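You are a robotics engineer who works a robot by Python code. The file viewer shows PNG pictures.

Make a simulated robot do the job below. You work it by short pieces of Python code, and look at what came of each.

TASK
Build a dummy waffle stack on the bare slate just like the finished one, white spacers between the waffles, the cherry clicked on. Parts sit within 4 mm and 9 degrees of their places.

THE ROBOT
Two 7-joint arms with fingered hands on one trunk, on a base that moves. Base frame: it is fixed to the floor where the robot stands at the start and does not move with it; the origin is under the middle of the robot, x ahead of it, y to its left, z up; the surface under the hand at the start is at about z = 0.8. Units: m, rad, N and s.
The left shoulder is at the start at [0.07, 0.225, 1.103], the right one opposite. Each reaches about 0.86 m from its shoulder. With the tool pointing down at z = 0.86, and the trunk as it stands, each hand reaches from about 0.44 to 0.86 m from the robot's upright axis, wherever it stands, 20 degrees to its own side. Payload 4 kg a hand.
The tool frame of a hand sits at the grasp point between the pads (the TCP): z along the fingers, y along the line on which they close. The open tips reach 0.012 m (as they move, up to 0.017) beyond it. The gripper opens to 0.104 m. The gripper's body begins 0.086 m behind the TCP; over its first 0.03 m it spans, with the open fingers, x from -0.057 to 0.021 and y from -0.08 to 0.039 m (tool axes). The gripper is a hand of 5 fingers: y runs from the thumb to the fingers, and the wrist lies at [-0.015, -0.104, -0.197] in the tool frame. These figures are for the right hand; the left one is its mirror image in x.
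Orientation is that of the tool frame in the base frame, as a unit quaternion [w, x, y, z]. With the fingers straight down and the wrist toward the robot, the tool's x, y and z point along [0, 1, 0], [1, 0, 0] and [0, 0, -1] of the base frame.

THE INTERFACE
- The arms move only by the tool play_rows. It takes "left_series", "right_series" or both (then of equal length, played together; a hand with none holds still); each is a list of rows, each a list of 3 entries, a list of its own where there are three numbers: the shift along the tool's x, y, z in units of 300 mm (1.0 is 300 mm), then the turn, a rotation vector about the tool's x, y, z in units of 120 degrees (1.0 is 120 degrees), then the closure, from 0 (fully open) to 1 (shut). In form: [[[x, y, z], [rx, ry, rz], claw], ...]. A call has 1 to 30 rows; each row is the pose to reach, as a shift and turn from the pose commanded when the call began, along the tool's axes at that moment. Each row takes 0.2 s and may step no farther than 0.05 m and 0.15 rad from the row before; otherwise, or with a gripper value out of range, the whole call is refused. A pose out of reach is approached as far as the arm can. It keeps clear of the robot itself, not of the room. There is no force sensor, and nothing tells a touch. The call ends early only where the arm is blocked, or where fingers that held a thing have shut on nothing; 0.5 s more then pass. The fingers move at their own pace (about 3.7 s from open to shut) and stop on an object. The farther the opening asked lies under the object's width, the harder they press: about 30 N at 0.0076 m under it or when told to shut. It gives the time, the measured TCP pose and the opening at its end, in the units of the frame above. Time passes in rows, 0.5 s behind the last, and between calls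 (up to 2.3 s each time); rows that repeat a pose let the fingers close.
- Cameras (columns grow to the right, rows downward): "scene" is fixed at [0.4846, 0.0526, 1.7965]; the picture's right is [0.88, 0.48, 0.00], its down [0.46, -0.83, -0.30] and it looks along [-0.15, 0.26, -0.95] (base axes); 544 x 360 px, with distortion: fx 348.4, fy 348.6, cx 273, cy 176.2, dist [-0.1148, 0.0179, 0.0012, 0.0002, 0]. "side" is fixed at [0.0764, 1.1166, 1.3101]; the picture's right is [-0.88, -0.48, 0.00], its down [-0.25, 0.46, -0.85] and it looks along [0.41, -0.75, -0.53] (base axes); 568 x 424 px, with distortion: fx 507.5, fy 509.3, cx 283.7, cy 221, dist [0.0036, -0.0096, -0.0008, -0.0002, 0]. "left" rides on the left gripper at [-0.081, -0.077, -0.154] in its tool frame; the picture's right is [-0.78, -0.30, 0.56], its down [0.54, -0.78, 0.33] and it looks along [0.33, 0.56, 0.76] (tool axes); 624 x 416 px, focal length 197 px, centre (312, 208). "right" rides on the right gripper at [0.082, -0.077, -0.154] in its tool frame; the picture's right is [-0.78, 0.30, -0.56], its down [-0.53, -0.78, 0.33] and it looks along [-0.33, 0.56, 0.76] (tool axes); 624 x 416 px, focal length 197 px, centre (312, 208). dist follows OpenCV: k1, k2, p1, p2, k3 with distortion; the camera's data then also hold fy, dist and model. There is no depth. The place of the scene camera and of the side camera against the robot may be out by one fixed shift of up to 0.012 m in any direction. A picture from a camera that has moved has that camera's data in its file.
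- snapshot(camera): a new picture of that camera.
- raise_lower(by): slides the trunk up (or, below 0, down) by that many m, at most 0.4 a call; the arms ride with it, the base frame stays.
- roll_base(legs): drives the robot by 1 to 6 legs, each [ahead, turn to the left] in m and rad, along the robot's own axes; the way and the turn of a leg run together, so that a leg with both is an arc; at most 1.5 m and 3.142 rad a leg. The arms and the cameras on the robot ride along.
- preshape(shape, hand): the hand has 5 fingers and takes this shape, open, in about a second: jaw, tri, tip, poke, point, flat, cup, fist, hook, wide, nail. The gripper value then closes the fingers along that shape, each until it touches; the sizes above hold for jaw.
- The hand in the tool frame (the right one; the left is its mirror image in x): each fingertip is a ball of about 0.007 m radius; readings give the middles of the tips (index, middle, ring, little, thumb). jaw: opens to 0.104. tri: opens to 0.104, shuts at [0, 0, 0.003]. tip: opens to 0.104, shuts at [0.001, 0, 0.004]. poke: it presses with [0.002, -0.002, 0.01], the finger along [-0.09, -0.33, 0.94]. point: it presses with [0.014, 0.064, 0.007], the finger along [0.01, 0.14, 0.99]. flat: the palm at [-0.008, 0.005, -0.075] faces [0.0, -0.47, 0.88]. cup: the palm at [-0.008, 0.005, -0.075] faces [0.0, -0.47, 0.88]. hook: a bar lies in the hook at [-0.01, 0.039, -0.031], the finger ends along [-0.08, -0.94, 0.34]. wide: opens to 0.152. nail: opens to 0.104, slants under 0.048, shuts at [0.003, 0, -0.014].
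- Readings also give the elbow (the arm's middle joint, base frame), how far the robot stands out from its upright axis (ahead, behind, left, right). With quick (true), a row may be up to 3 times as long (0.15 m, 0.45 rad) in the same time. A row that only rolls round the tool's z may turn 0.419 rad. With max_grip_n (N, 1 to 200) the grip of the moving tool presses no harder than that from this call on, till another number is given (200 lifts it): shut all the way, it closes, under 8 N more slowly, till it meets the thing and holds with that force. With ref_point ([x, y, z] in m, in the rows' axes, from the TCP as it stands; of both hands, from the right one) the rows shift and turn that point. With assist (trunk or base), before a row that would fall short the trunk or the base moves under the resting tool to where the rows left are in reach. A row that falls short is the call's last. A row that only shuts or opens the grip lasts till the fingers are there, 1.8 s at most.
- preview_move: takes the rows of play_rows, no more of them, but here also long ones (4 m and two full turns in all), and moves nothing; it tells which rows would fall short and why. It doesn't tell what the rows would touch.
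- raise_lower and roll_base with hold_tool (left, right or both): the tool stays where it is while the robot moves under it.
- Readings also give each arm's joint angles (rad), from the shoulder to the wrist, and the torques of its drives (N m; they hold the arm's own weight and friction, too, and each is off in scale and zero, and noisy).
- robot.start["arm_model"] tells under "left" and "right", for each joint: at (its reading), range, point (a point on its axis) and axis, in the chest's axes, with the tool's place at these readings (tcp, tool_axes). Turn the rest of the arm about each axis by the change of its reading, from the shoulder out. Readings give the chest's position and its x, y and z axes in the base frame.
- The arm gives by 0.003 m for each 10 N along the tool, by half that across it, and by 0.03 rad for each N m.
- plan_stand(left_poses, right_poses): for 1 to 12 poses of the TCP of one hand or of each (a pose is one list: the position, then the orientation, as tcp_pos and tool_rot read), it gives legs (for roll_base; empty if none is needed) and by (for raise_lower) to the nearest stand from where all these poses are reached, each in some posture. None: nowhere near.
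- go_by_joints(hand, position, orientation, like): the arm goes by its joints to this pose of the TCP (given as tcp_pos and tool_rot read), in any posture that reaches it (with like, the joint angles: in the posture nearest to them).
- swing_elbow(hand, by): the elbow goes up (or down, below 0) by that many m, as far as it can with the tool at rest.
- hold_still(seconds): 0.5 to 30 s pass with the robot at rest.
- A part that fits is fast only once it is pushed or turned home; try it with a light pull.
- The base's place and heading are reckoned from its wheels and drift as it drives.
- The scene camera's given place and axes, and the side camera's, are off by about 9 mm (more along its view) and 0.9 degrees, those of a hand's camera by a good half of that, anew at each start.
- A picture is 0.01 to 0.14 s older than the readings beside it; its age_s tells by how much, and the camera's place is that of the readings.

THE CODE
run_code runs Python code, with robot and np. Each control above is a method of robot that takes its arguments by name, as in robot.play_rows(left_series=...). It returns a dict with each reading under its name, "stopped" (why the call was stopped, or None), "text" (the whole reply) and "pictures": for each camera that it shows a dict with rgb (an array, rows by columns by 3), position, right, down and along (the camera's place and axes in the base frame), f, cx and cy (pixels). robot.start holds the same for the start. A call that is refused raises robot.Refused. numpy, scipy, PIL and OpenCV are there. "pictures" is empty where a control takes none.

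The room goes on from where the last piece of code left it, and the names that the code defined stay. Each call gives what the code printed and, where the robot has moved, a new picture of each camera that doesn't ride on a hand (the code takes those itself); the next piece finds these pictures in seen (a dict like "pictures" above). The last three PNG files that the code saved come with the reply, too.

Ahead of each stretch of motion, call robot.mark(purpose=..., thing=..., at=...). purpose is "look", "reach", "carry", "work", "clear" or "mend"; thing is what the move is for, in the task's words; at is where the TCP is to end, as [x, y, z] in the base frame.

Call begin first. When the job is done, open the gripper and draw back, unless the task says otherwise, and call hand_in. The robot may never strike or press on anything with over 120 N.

Request:
begin()

```text
The code runs in /workdir/runs/start0.
time_s: 0.0
left_tcp_pos: [0.3419, 0.5068, 1.0938]
left_tool_rot: [0.0, 0.707, 0.707, 0.0]
left_opening: 0.1038
left_shape: jaw
left_fingertips: [[-0.0056, 0.0579, 0.0031], [0.0112, 0.0591, 0.0042], [0.0282, 0.0607, -0.0009], [0.0435, 0.057, -0.0187], [0.0002, -0.0581, 0.002]]
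left_joint angles: [-0.141, 1.302, 1.114, 1.963, 1.508, -1.925, 0.159]
left_joint torques: [4.58, 14.48, 4.5, -1.24, 0.11, 0.86, -0.13]
left_elbow: [0.0696, 0.5479, 1.0296]
right_tcp_pos: [0.5676, 0.01, 1.0592]
right_tool_rot: [0.0, 0.707, 0.707, 0.001]
right_opening: 0.1038
right_shape: jaw
right_fingertips: [[0.0059, 0.0579, 0.0031], [-0.0106, 0.0592, 0.0037], [-0.028, 0.0594, 0.0005], [-0.0428, 0.0572, -0.0195], [0.0, -0.059, 0.0017]]
right_joint angles: [1.714, 0.255, -1.278, 1.595, -2.058, 1.719, -1.911]
right_joint torques: [15.49, -0.19, 7.53, -1.49, -1.0, -0.36, 0.1]
right_elbow: [0.3875, -0.2886, 1.1564]
trunk travel left (down, up): [-0.598, 0.342]
robot x, y, heading: [-0.0007, 0.0004, 0.002]
stands out: [0.644, 0.27, 0.608, 0.358]
chest position: [0.0004, -0.0004, 1.1027]
chest axes: [[1.0, 0.0, -0.0002], [0.0, 1.0, -0.0002], [0.0002, 0.0002, 1.0]]
at 0 s; pictures: scene, side
```

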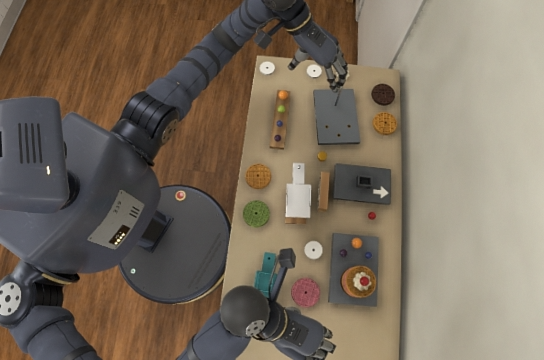

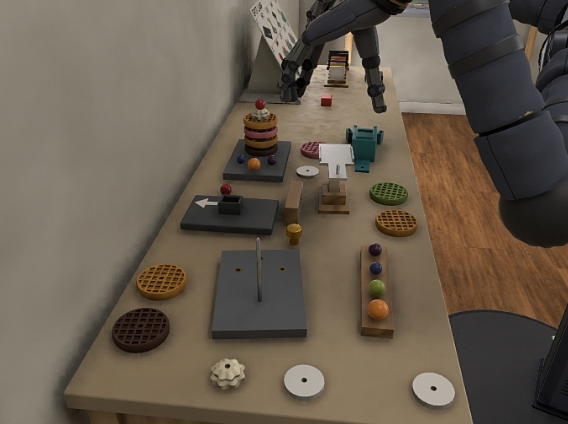

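```python
from PIL import Image
import cv2
print(robot.start.keys())
P={}
for c in ['scene','side','left','right']:
    r=robot.snapshot(camera=c)
    p=r['pictures'][c]; P[c]=p
    print(c,{k:(v if k!='rgb' else v.shape) for k,v in p.items()})
def save(p,name,box=None,s=3):
    im=Image.fromarray(p['rgb'] if isinstance(p,dict) else p)
    if box: im=im.crop(box)
    im=im.resize((int(im.width*s),int(im.height*s)),Image.LANCZOS); im.save(name)
save(P['scene'],'a.png',(200,30,420,360),4)
save(P['side'],'b.png',(80,60,480,424),3)
save(P['left'],'c.png',None,2)
print(robot.start['arm_model'])
```

```text
dict_keys(['stopped', 'text', 'time_s', 'left_tcp_pos', 'left_tool_rot', 'left_opening', 'left_shape', 'left_fingertips', 'left_joint angles', 'left_joint torques', 'left_elbow', 'right_tcp_pos', 'right_tool_rot', 'right_opening', 'right_shape', 'right_fingertips', 'right_joint angles', 'right_joint torques', 'right_elbow', 'trunk travel left (down, up)', 'robot x, y, heading', 'stands out', 'chest position', 'chest axes', 'pictures', 'arm_model'])
scene {'position': array([0.4846, 0.0526, 1.7965]), 'right': array([0.875 , 0.4842, 0.    ]), 'down': array([ 0.4616, -0.8342, -0.3019]), 'along': array([-0.1462,  0.2642, -0.9533]), 'f': 348.4, 'cx': 273.0, 'cy': 176.2, 'fy': 348.6, 'dist': array([-0.1148,  0.0179,  0.0012,  0.0002,  0.    ]), 'model': 'radial', 'age_s': 0.106, 'rgb': (360, 544, 3)}
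side {'position': array([0.0764, 1.1166, 1.3101]), 'right': array([-0.8784, -0.4779,  0.    ]), 'down': array([-0.2521,  0.4634, -0.8496]), 'along': array([ 0.406 , -0.7463, -0.5275]), 'f': 507.5, 'cx': 283.7, 'cy': 221.0, 'fy': 509.3, 'dist': array([ 0.0036, -0.0096, -0.0008, -0.0002,  0.    ]), 'model': 'radial', 'age_s': 0.105, 'rgb': (424, 568, 3)}
left {'position': array([0.2639, 0.4245, 1.2482]), 'right': array([-0.2962, -0.7762, -0.5565]), 'down': array([-0.7763,  0.5351, -0.3332]), 'along': array([ 0.5564,  0.3334, -0.7611]), 'f': 196.8, 'cx': 312.0, 'cy': 208.0, 'age_s': 0.101, 'rgb': (416, 624, 3)}
right {'position': array([0.491 , 0.0915, 1.2132]), 'right': array([ 0.2951, -0.7772,  0.5558]), 'down': array([-0.778 , -0.5331, -0.3324]), 'along': array([ 0.5547, -0.3343, -0.7619]), 'f': 196.8, 'cx': 312.0, 'cy': 208.0, 'age_s': 0.101, 'rgb': (416, 624, 3)}
{'left': {'at': [-0.14102, 1.30132, 1.11387, 1.96437, 1.50796, -1.92545, 0.15917], 'range': [[-1.15192, 2.96706], [-0.40143, 2.56563], [-2.56563, 2.56563], [0.03491, 2.51327], [-2.86234, 2.86234], [-2.00713, 2.00713], [-3.00197, 3.00197]], 'point': [[0.0698, 0.1548, 0.0001], [0.0698, 0.2248, 0.0001], [0.0661, 0.3202, -0.026], [0.0687, 0.5476, -0.0709], [0.1248, 0.5525, 0.0131], [0.2366, 0.5211, 0.1891], [0.2697, 0.5211, 0.1452]], 'axis': [[0.0, -1.0, -0.0002], [0.9901, 0.0, -0.1405], [0.0374, -0.964, 0.2634], [0.8288, -0.1174, -0.5472], [-0.53, 0.1491, -0.8348], [-0.1271, -0.9873, -0.0956], [-0.6021, 0.0002, 0.7984]], 'slides': [False, False, False, False, False, False, False], 'tcp': [0.3411, 0.506, -0.0081], 'tool_axes': [[0.0005, 1.0, 0.0001], [1.0, -0.0005, 0.0004], [0.0004, 0.0001, -1.0]]}, 'right': {'at': [1.71409, 0.25552, -1.27828, 1.59523, -2.05722, 1.7188, -1.91096], 'range': [[-1.15192, 2.96706], [-0.40143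, 2.56563], [-2.56563, 2.56563], [0.03491, 2.51327], [-2.86234, 2.86234], [-2.00713, 2.00713], [-3.00197, 3.00197]], 'point': [[0.0698, -0.1552, 0.0], [0.0698, -0.2252, 0.0], [0.1646, -0.2503, 0.0137], [0.3898, -0.2901, 0.0521], [0.4264, -0.2022, 0.0864], [0.4632, -0.0057, 0.1531], [0.4963, -0.0057, 0.1092]], 'axis': [[0.0, -1.0, -0.0002], [0.143, 0.0002, -0.9897], [0.9576, -0.2528, 0.1383], [-0.209, -0.2791, 0.9372], [0.1748, 0.9323, 0.3166], [-0.7528, 0.3338, -0.5673], [0.6019, 0.0002, -0.7986]], 'slides': [False, False, False, False, False, False, False], 'tcp': [0.5677, 0.0093, -0.0441], 'tool_axes': [[0.0, 1.0, 0.0003], [1.0, 0.0, 0.0001], [0.0001, 0.0003, -1.0]]}}
at 0 s; pictures: a.png, b.png, c.png
```

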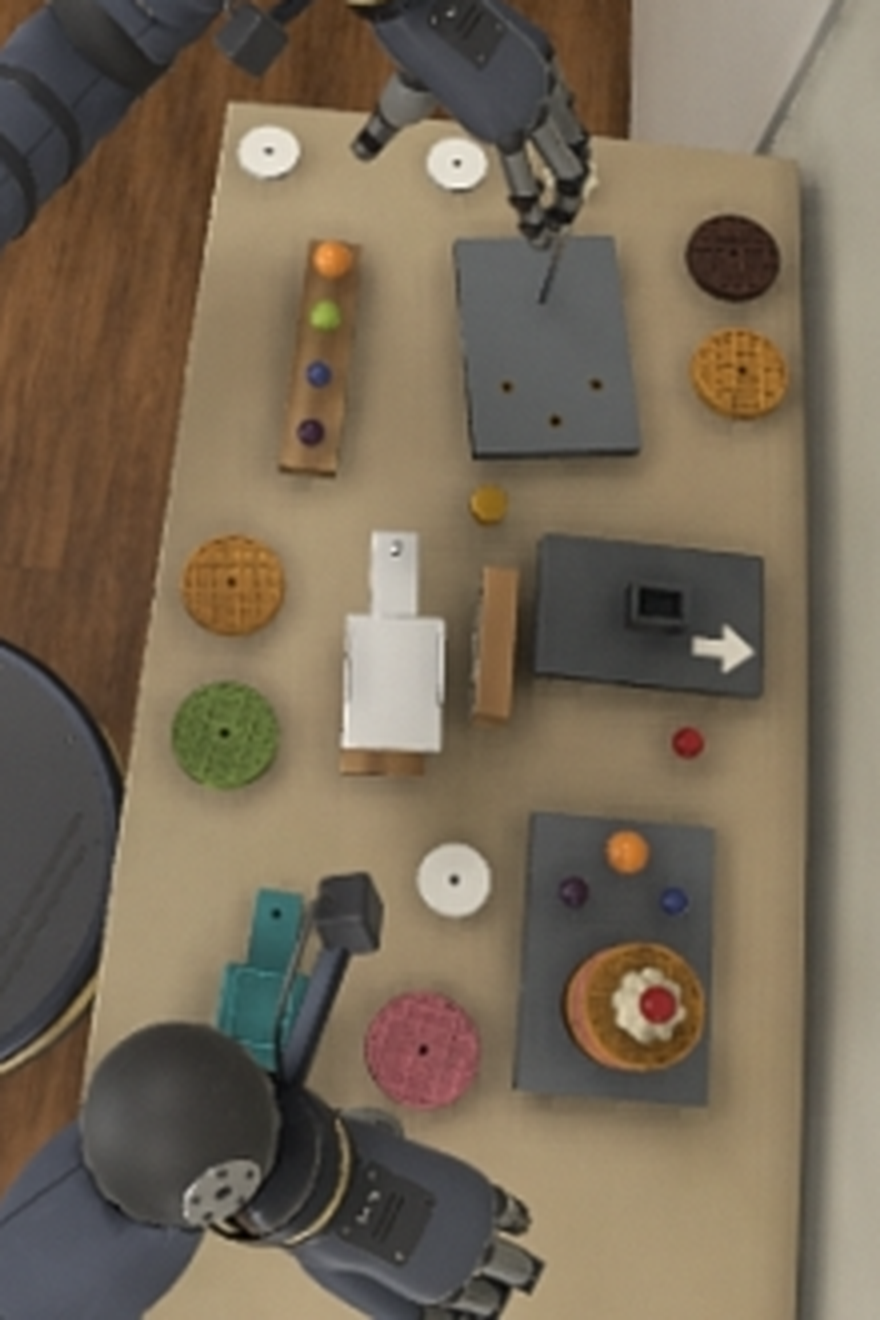

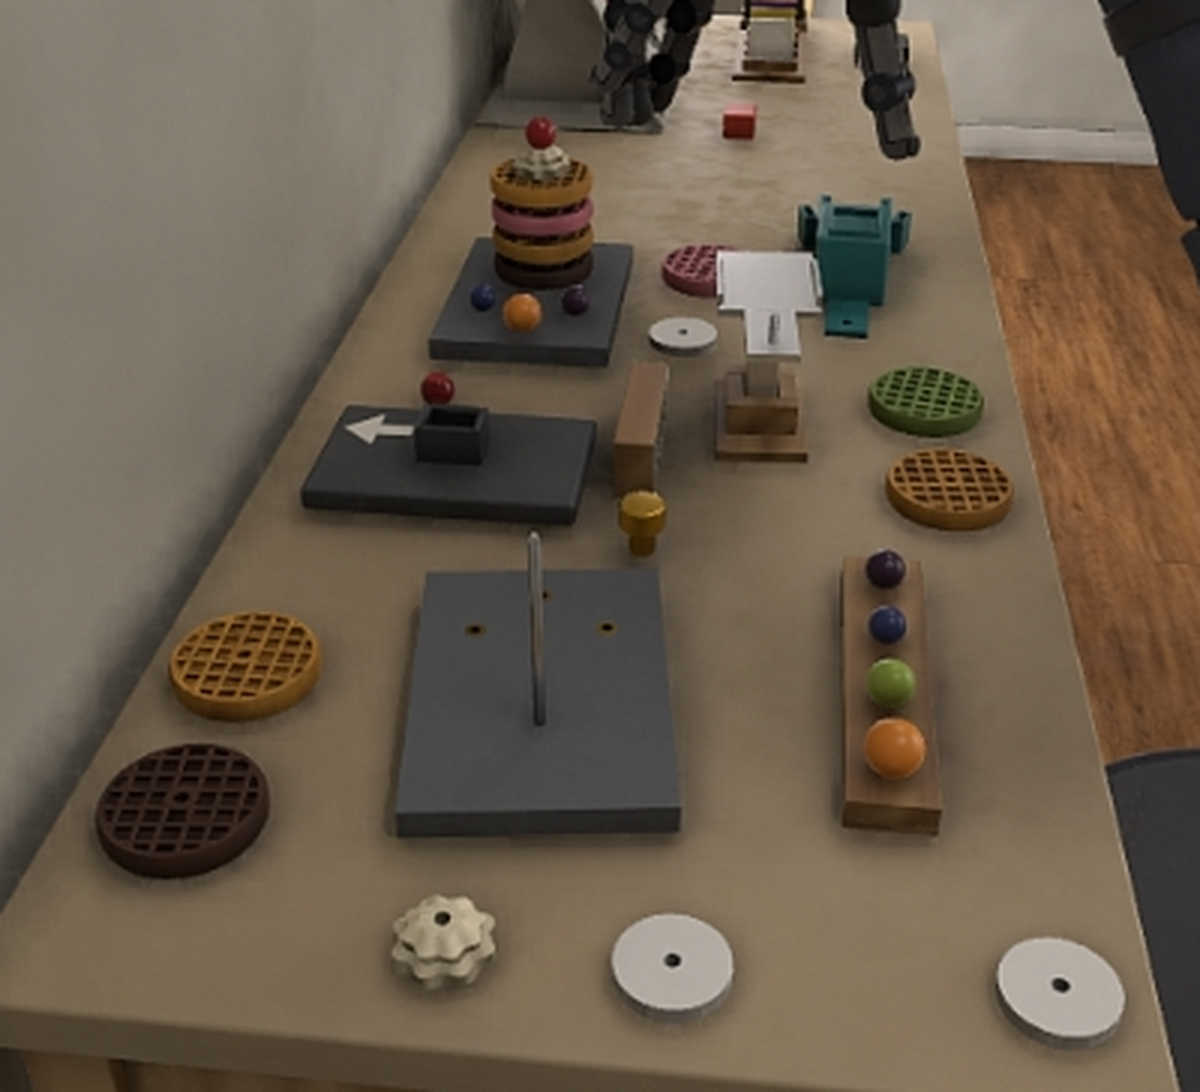

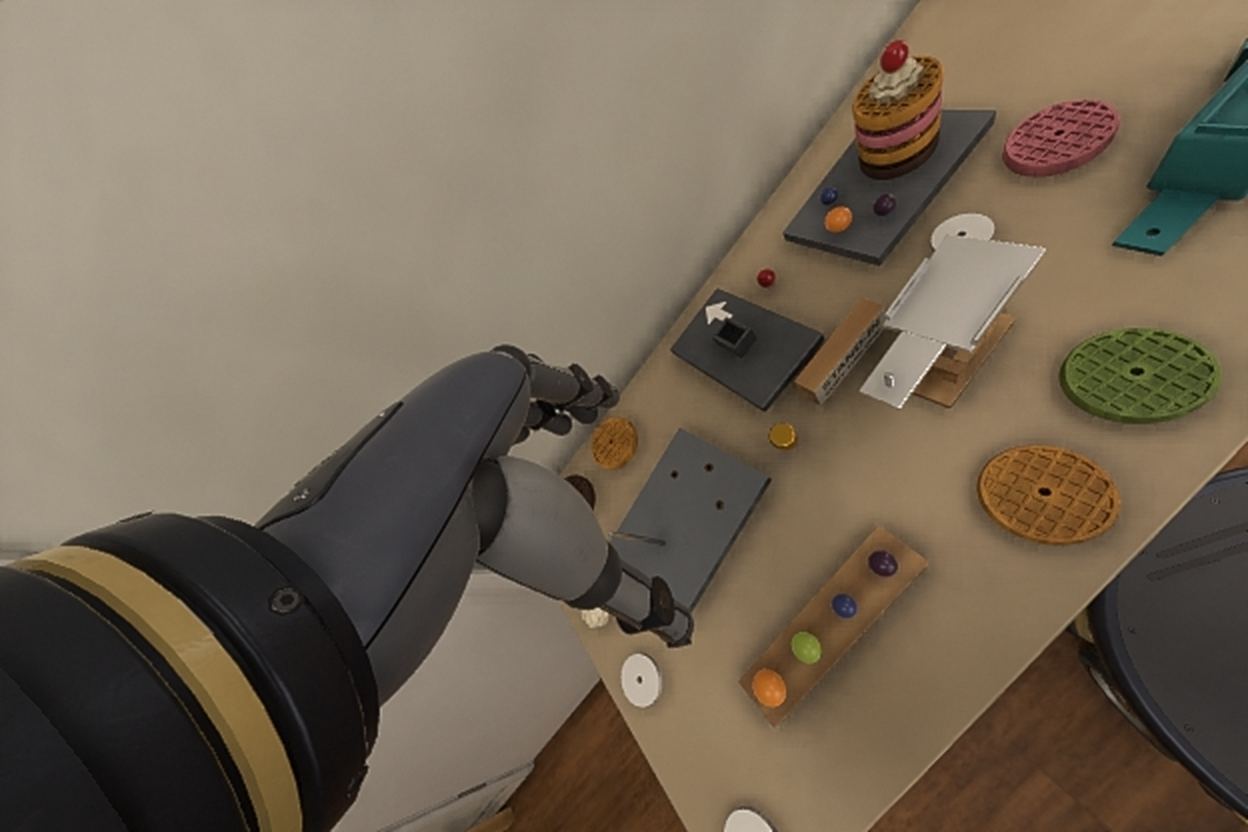

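```python
save(P['right'],'a.png',None,2)
save(P['side'],'b.png',(210,85,310,195),10)
save(P['left'],'c.png',(370,10,520,150),8)
```

```text
at 0 s; pictures: a.png, b.png, c.png
```

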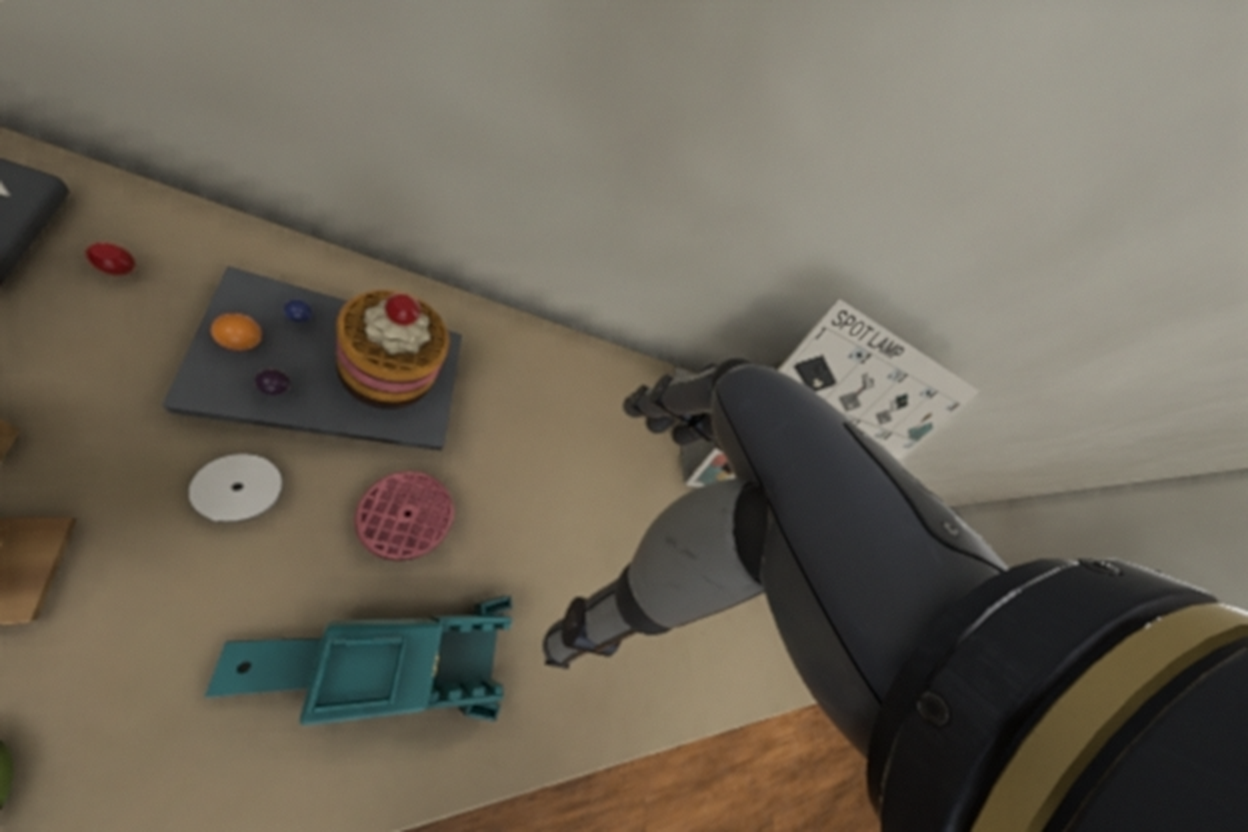

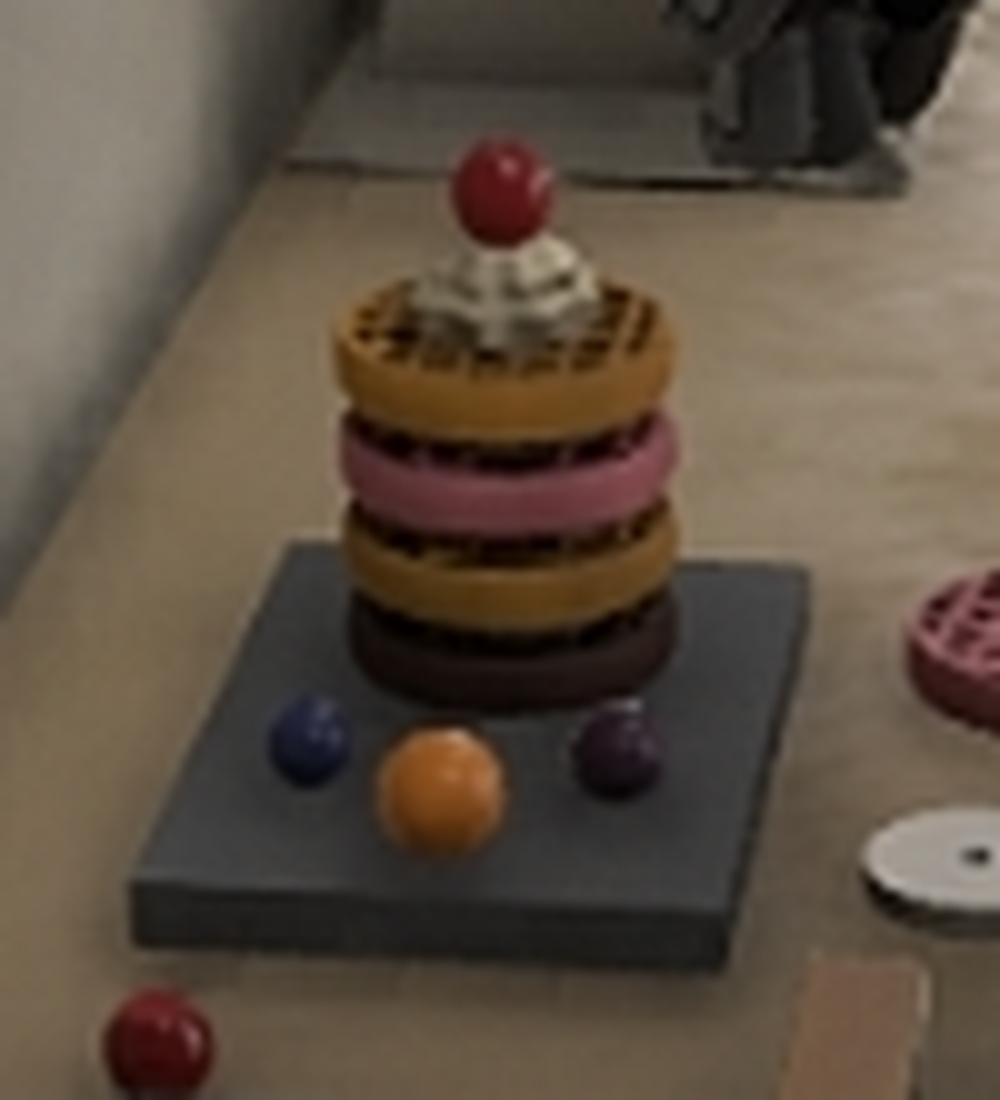

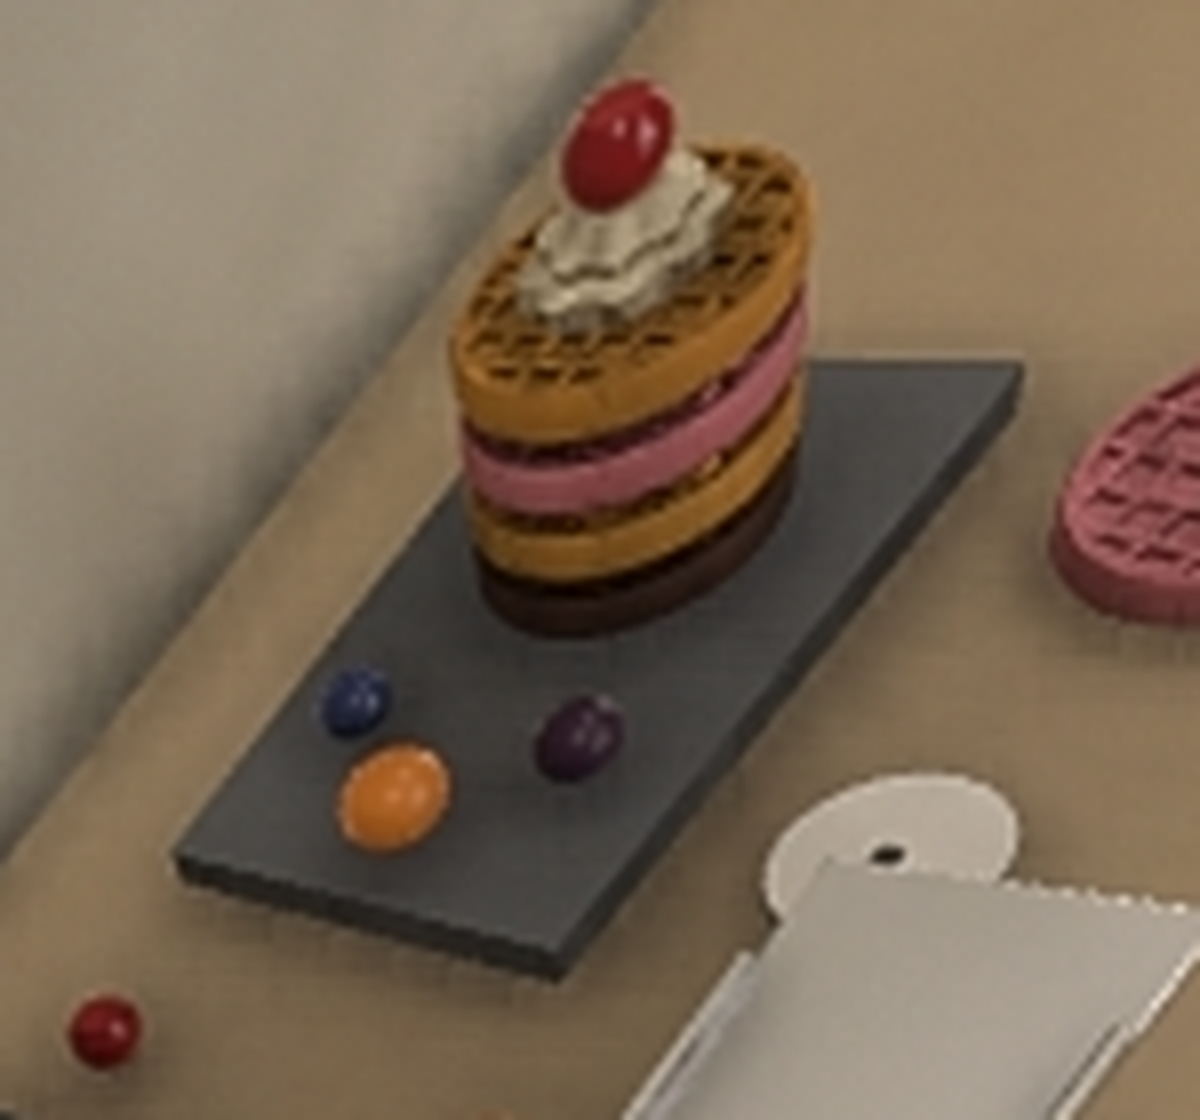

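```python
from scipy.spatial.transform import Rotation as Rot
from scipy.optimize import least_squares
np.set_printoptions(precision=4,suppress=True,linewidth=150)
def camR(p):
    M=np.array([p['right'],p['down'],p['along']],float).T
    U,S,Vt=np.linalg.svd(M); return U@Vt
def mk(p):
    return dict(R=camR(p),t=np.array(p['position'],float),fx=p['f'],fy=p.get('fy',p['f']),cx=p['cx'],cy=p['cy'],dist=np.array(p.get('dist',np.zeros(5)),float),rgb=p['rgb'])
def proj(c,X):
    X=np.atleast_2d(X); Y=(X-c['t'])@c['R']; x=Y[:,0]/Y[:,2]; y=Y[:,1]/Y[:,2]
    k1,k2,p1,p2,k3=c['dist']; r2=x*x+y*y; g=1+k1*r2+k2*r2**2+k3*r2**3
    xd=x*g+2*p1*x*y+p2*(r2+2*x*x); yd=y*g+p1*(r2+2*y*y)+2*p2*x*y
    return np.c_[c['fx']*xd+c['cx'],c['fy']*yd+c['cy']]
def ray(c,uv):
    K=np.array([[c['fx'],0,c['cx']],[0,c['fy'],c['cy']],[0,0,1]])
    n=cv2.undistortPoints(np.array(uv,float).reshape(-1,1,2),K,c['dist']).reshape(-1,2)
    d=np.c_[n,np.ones(len(n))]@c['R'].T
    return d/np.linalg.norm(d,axis=1)[:,None]
def onz(c,uv,z):
    d=ray(c,uv); s=(z-c['t'][2])/d[:,2]; return (c['t']+d*s[:,None]).squeeze()
def tri(obs):
    A=np.zeros((3,3));b=np.zeros(3)
    for c,uv in obs:
        d=ray(c,uv)[0]; M=np.eye(3)-np.outer(d,d); A+=M; b+=M@c['t']
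    return np.linalg.solve(A,b)
C0={k:mk(v) for k,v in P.items()}
def S(u,v): return (200+u/4-.5,30+v/4-.5)
def D(u,v): return (80+u/3-.5,60+v/3-.5)
def H(u,v): return (u/2-.5,v/2-.5)
F={
'sp1':dict(scene=S(269,151),side=D(1061,985)),
'sp2':dict(scene=S(457,163),side=D(673,960),left=H(640,680)),
'sp3':dict(scene=S(454,880),side=D(683,332),left=H(962,234),right=H(237,487)),
'green':dict(scene=S(225,733),side=D(927,392),left=H(1137,371)),
'gold1':dict(scene=S(232,582),side=D(951,479),left=H(1045,492)),
'gold2':dict(scene=S(742,371),side=D(244,654),left=H(614,442)),
'choc':dict(scene=S(734,255),side=D(182,797)),
'pink':dict(scene=S(423,1050),left=H(1060,132),right=H(408,514)),
'hA':dict(scene=S(507,387),side=D(607,628),left=H(720,505)),
'hB':dict(scene=S(555,421),side=D(543,595),left=H(709,468)),
'hC':dict(scene=S(596,385),side=D(475,630),left=H(674,474)),
'orange':dict(scene=S(332,259),side=D(894,747),left=H(769,688)),
'lime':dict(scene=S(325,316),side=D(891,683),left=H(806,648)),
'blue':dict(scene=S(318,374),side=D(888,624),left=H(845,606)),
'purple':dict(scene=S(311,432),side=D(886,569),left=H(882,563)),
'cherry':dict(scene=S(688,742),side=D(437,388),left=H(766,278),right=H(110,258)),
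'morange':dict(scene=S(627,851),side=D(522,312),left=H(838,219),right=H(236,331)),
'mblue':dict(scene=S(674,901),side=D(483,297),left=H(829,196),right=H(298,311)),
'mpurple':dict(scene=S(573,891),side=D(575,300),left=H(885,204),right=H(273,382)),
'mcherry':dict(scene=S(657,1004),side=D(541,132),left=H(895,56),right=H(402,309)),
}
for k,o in F.items():
    X=tri([(C0[c],uv) for c,uv in o.items()])
    print(k,X,{c:(proj(C0[c],X)[0]-uv).round(1) for c,uv in o.items()})
def mosaic(items,name,half=12,s=10,cols=6):
    from PIL import ImageDraw
    n=len(items); rows=(n+cols-1)//cols; W=(2*half+1)*s
    M=Image.new('RGB',(min(cols,n)*W,rows*W))
    for i,(lab,rgb,uv) in enumerate(items):
        u0,v0=int(round(uv[0]))-half,int(round(uv[1]))-half
        im=Image.fromarray(rgb).crop((u0,v0,u0+2*half+1,v0+2*half+1)).resize((W,W),Image.BICUBIC)
        d=ImageDraw.Draw(im); x=(uv[0]-u0+.5)*s;y=(uv[1]-v0+.5)*s
        d.line([x-6,y,x+6,y],fill=(0,255,255));d.line([x,y-6,x,y+6],fill=(0,255,255));d.text((2,2),lab,fill=(255,255,0))
        M.paste(im,((i%cols)*W,(i//cols)*W))
    M.save(name)
for c,n in (('scene','a.png'),('side','b.png')):
    mosaic([(k,C0[c]['rgb'],o[c]) for k,o in F.items() if c in o],n,half=12,s=8,cols=7)
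mosaic([(k+c,C0[c]['rgb'],o[c]) for c in ('left','right') for k,o in F.items() if c in o],'c.png',half=12,s=8,cols=7)
```

```text
sp1 [0.1219 0.6545 0.8011] {'scene': array([-1.4, -0.4]), 'side': array([-4.2, -0.2])}
sp2 [0.2705 0.7188 0.8018] {'scene': array([-0.5,  0.5]), 'side': array([-4.7, -1.5]), 'left': array([0.5, 2.7])}
sp3 [0.5294 0.1903 0.8082] {'scene': array([-2.3, -0.5]), 'side': array([-3.5, -1.4]), 'left': array([0.8, 1.6]), 'right': array([ 1.4, -0.5])}
green [0.3381 0.2024 0.8112] {'scene': array([-2.1, -0. ]), 'side': array([-4.9, -1. ]), 'left': array([2.3, 2.7])}
gold1 [0.2873 0.3041 0.8105] {'scene': array([-1.6,  0.1]), 'side': array([-5. , -0.9]), 'left': array([2.3, 3.2])}
gold2 [0.5562 0.6498 0.8104] {'scene': array([-0.9,  1.1]), 'side': array([-1.9, -1.4]), 'left': array([-0.6,  1.1])}
choc [0.5089 0.7487 0.8098] {'scene': array([-0.7,  0.1]), 'side': array([-1.6, -0.4])}
pink [0.5646 0.0788 0.8169] {'scene': array([-1.6, -0.6]), 'left': array([-0.5,  0.4]), 'right': array([ 1.5, -2.4])}
hA [0.3983 0.5441 0.8151] {'scene': array([-1. ,  0.6]), 'side': array([-3.8, -1.8]), 'left': array([0.5, 2. ])}
hB [0.4432 0.536  0.8163] {'scene': array([-1.1,  0.5]), 'side': array([-3.7, -1.8]), 'left': array([0.6, 1.7])}
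hC [0.4591 0.5796 0.816 ] {'scene': array([-0.8,  0.6]), 'side': array([-3.6, -2.1]), 'left': array([0.6, 1.9])}
orange [0.2279 0.5736 0.8243] {'scene': array([-0.8,  0.4]), 'side': array([-5.1, -1. ]), 'left': array([1.1, 3.6])}
lime [0.2464 0.5269 0.8225] {'scene': array([-1. ,  0.3]), 'side': array([-5.1, -1. ]), 'left': array([1.4, 3.3])}
blue [0.2652 0.4797 0.8217] {'scene': array([-1.2,  0.4]), 'side': array([-5. , -1.1]), 'left': array([1.2, 3.2])}
purple [0.2839 0.4338 0.823 ] {'scene': array([-1.3,  0.3]), 'side': array([-5.2, -1.2]), 'left': array([1.7, 3.4])}
cherry [0.6349 0.357  0.8125] {'scene': array([-2. ,  0.2]), 'side': array([-2.8, -1.6]), 'left': array([0.1, 1.2]), 'right': array([ 0.8, -0.4])}
morange [0.6253 0.2607 0.8325] {'scene': array([-2.3,  0. ]), 'side': array([-3.1, -1.6]), 'left': array([0.4, 1.3]), 'right': array([ 0.6, -0.5])}
mblue [0.6687 0.2459 0.8284] {'scene': array([-2.5, -0.1]), 'side': array([-3. , -1.4]), 'left': array([0.3, 1. ]), 'right': array([ 0.7, -0.6])}
mpurple [0.6046 0.219  0.8294] {'scene': array([-2.2, -0. ]), 'side': array([-3.1, -1.5]), 'left': array([0.5, 1.4]), 'right': array([ 0.6, -0.6])}
mcherry [0.6647 0.1641 0.931 ] {'scene': array([-3.3, -0.2]), 'side': array([-3.3, -1.1]), 'left': array([0.5, 0.8]), 'right': array([ 0.5, -0.8])}
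at 0 s; pictures: a.png, b.png, c.png
```

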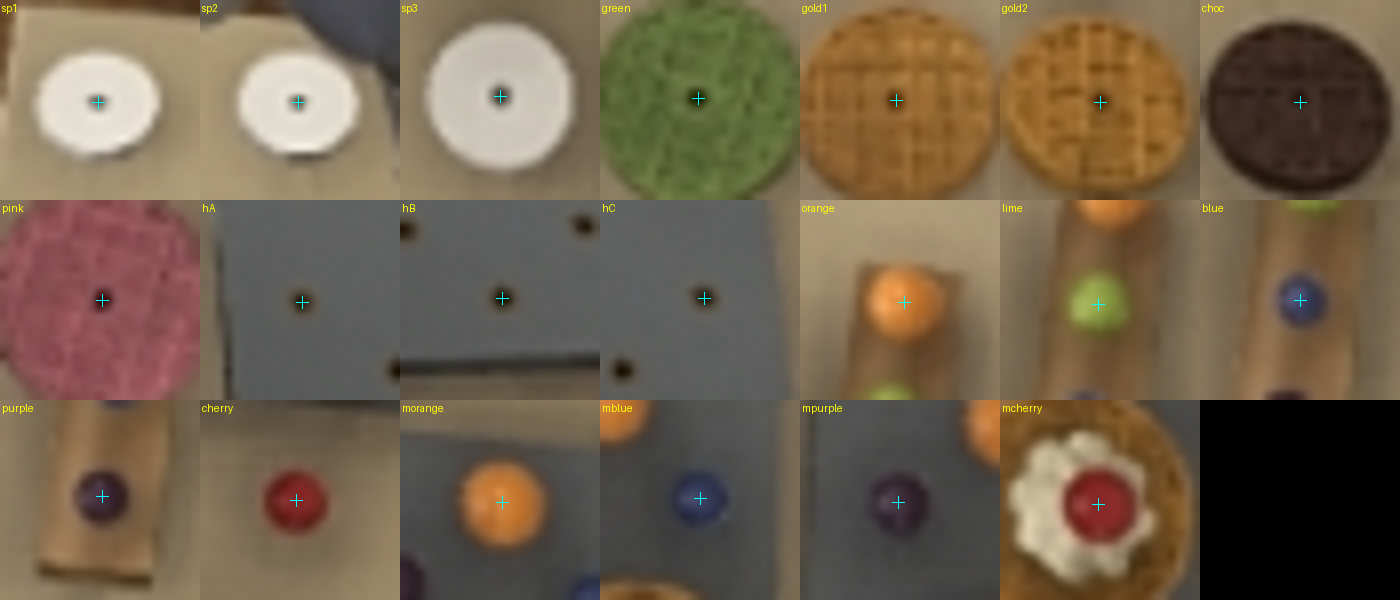

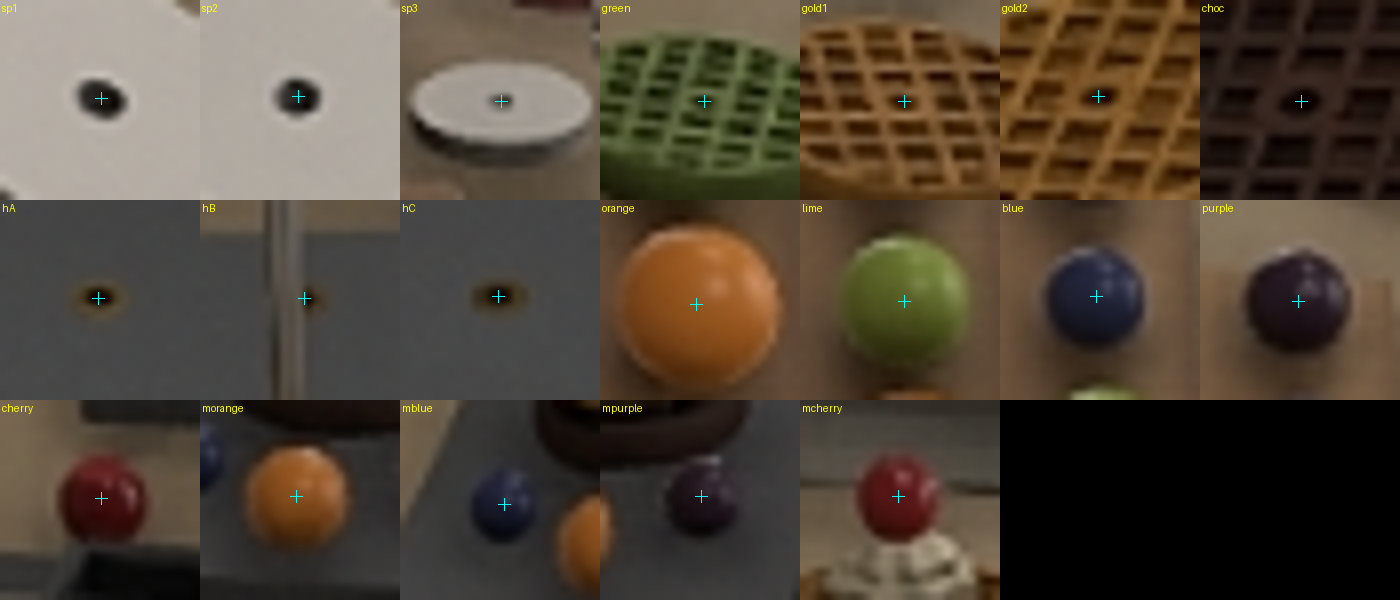

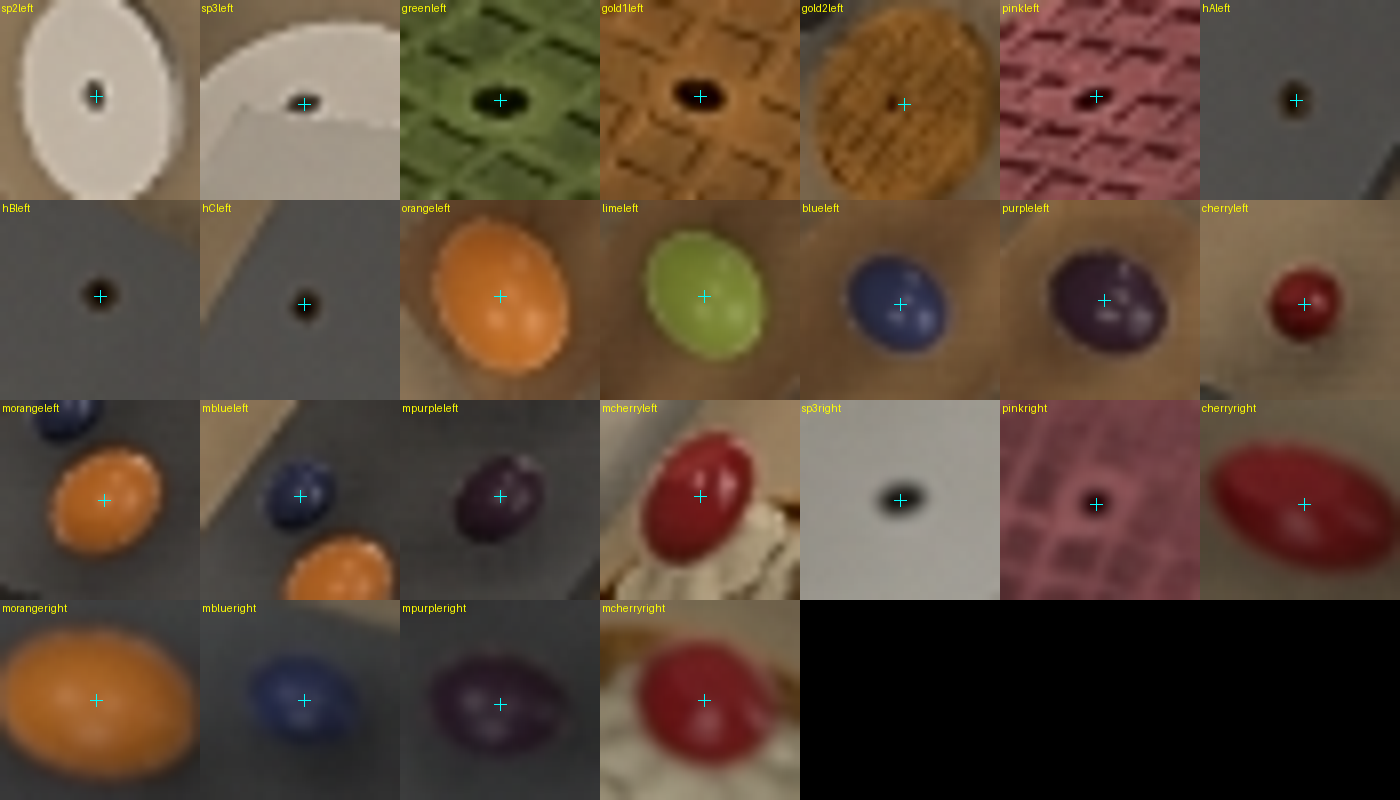

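```python
def mk(p):
    hand='dist' not in p
    return dict(R=camR(p),t=np.array(p['position'],float),fx=p['f'],fy=p.get('fy',p['f']),cx=p['cx']-.5,cy=p['cy']-.5,dist=np.array(p.get('dist',np.zeros(5)),float),rgb=p['rgb'])
VIEWS={k:dict(mk(v),cam=k) for k,v in P.items()}
F['gold2']['left']=(F['gold2']['left'][0]-1.2,F['gold2']['left'][1]-.2)
del F['hB']['side']
CAMS=['scene','side','left','right']
CORR={k:np.zeros(6) for k in CAMS}
def corr(v,x=None):
    x=CORR[v['cam']] if x is None else x
    c=dict(v); c['t']=v['t']+v['R']@x[:3]; c['R']=v['R']@Rot.from_rotvec(x[3:]).as_matrix(); return c
SAMEZ=[['sp1','sp2','sp3'],['green','gold1','gold2','choc','pink'],['hA','hB','hC']]
PT={}
def BA(verbose=True):
    names=[k for k in F if len(F[k])>=2]
    X0=[PT[k] if k in PT else tri([(corr(VIEWS[c]),uv) for c,uv in F[k].items()]) for k in names]
    x0=np.r_[np.concatenate([CORR[k] for k in CAMS]),np.concatenate(X0)]
    def res(x):
        cs={k:x[6*i:6*i+6] for i,k in enumerate(CAMS)}
        V={k:corr(v,cs[v['cam']]) for k,v in VIEWS.items()}
        X={k:x[24+3*i:27+3*i] for i,k in enumerate(names)}
        r=[]
        for k in names:
            for c,uv in F[k].items(): r+=list((proj(V[c],X[k])[0]-uv)/0.35)
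        for k in CAMS:
            s=(0.009,0.009) if k in('scene','side') else (0.003,0.005)
            r+=list(cs[k][:3]/s[0])+list(cs[k][3:]/s[1])
        for g in SAMEZ:
            z=np.array([X[k][2] for k in g if k in X]); r+=list((z-z.mean())/0.0003)
        return np.array(r)
    s=least_squares(res,x0,x_scale=0.01,loss='soft_l1',f_scale=2)
    for i,k in enumerate(CAMS): CORR[k]=s.x[6*i:6*i+6]
    cov=np.linalg.inv(s.jac.T@s.jac); sd=np.sqrt(np.diag(cov))
    for i,k in enumerate(names):
        PT[k]=s.x[24+3*i:27+3*i]
        if verbose: print(k,PT[k],(sd[24+3*i:27+3*i]*1000).round(1),{c:tuple((proj(corr(VIEWS[c]),PT[k])[0]-uv).round(1).tolist()) for c,uv in F[k].items()})
    for i,k in enumerate(CAMS): print(k,CORR[k],sd[6*i:6*i+6])
    print('cost',s.cost)
BA()
save(P['side'],'a.png',(200,225,320,345),9)
save(P['side'],'b.png',(100,255,340,410),6)
save(P['left'],'c.png',(270,195,400,365),7)
```

```text
sp1 [0.1277 0.6537 0.8061] [3.3 3.8 4.2] {'scene': (-0.1, -0.0), 'side': (-0.0, -0.0)}
sp2 [0.2717 0.7183 0.8061] [2.9 4.1 4.2] {'scene': (-0.1, 0.1), 'side': (-0.0, 0.0), 'left': (-0.1, -0.0)}
sp3 [0.5307 0.19   0.8061] [2.8 2.5 4.2] {'scene': (-0.0, -0.1), 'side': (0.2, -0.0), 'left': (-0.0, -0.0), 'right': (0.0, -0.1)}
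green [0.339  0.2039 0.812 ] [2.5 2.5 4.2] {'scene': (-0.1, -0.0), 'side': (-0.2, -0.1), 'left': (0.0, 0.1)}
gold1 [0.2885 0.3058 0.812 ] [2.5 2.4 4.2] {'scene': (0.1, 0.0), 'side': (-0.1, 0.1), 'left': (0.1, 0.0)}
gold2 [0.5563 0.6513 0.812 ] [3.1 3.8 4.2] {'scene': (-0.1, -0.1), 'side': (0.0, 0.1), 'left': (-0.0, -0.2)}
choc [0.5112 0.7474 0.812 ] [3.1 4.3 4.2] {'scene': (0.1, -0.1), 'side': (0.1, -0.0)}
pink [0.5634 0.0767 0.812 ] [3.  2.9 4.2] {'scene': (-0.1, -0.0), 'left': (-0.0, 0.1), 'right': (0.1, -0.0)}
hA [0.3987 0.5453 0.8162] [2.6 3.1 4.2] {'scene': (-0.0, 0.0), 'side': (0.0, -0.0), 'left': (-0.1, -0.0)}
hB [0.4437 0.5375 0.8162] [2.7 3.1 4.2] {'scene': (-0.0, -0.1), 'left': (0.0, -0.1)}
hC [0.4592 0.5807 0.8163] [2.7 3.3 4.2] {'scene': (-0.0, -0.0), 'side': (-0.2, -0.0), 'left': (0.3, 0.2)}
orange [0.2297 0.5742 0.828 ] [2.8 3.2 4.1] {'scene': (0.1, 0.1), 'side': (0.2, 0.0), 'left': (-0.1, -0.0)}
lime [0.2479 0.528  0.8259] [2.7 3.  4.1] {'scene': (0.1, -0.1), 'side': (0.1, 0.0), 'left': (0.0, -0.1)}
blue [0.2664 0.4808 0.8243] [2.6 2.8 4.1] {'scene': (-0.0, 0.1), 'side': (0.1, -0.0), 'left': (-0.1, -0.0)}
purple [0.2851 0.4352 0.8251] [2.6 2.6 4.1] {'scene': (0.1, 0.0), 'side': (-0.3, -0.1), 'left': (0.2, 0.3)}
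cherry [0.6366 0.3572 0.81  ] [3.2 2.6 4.3] {'scene': (-0.0, 0.0), 'side': (0.0, 0.1), 'left': (-0.1, -0.2), 'right': (-0.0, 0.0)}
morange [0.6271 0.2604 0.8296] [3.2 2.5 4.1] {'scene': (0.1, 0.1), 'side': (-0.0, -0.1), 'left': (0.0, 0.1), 'right': (-0.0, 0.0)}
mblue [0.6707 0.2456 0.8254] [3.4 2.5 4.2] {'scene': (-0.1, -0.1), 'side': (-0.0, 0.1), 'left': (-0.0, -0.1), 'right': (0.0, -0.0)}
mpurple [0.6064 0.2184 0.8265] [3.1 2.5 4.1] {'scene': (0.2, 0.2), 'side': (0.2, 0.0), 'left': (-0.0, 0.1), 'right': (-0.1, -0.1)}
mcherry [0.6669 0.1632 0.9281] [3.3 2.6 3.5] {'scene': (-0.1, 0.0), 'side': (-0.0, -0.1), 'left': (-0.1, 0.0), 'right': (0.0, 0.1)}
scene [-0.0076  0.003   0.0012  0.005   0.0026  0.0081] [0.0045 0.0046 0.005  0.004  0.004  0.0034]
side [-0.0042 -0.0004  0.0118  0.003  -0.005  -0.0024] [0.0039 0.0043 0.0063 0.0019 0.0031 0.0026]
left [-0.0014  0.0024 -0.0017 -0.0012 -0.0006  0.0016] [0.0024 0.0027 0.0023 0.0032 0.003  0.0027]
right [ 0.0006 -0.0011  0.0017  0.0027  0.0011 -0.001 ] [0.0025 0.0024 0.0025 0.0044 0.0042 0.0033]
cost 7.79564338581633
at 0 s; pictures: a.png, b.png, c.png
```

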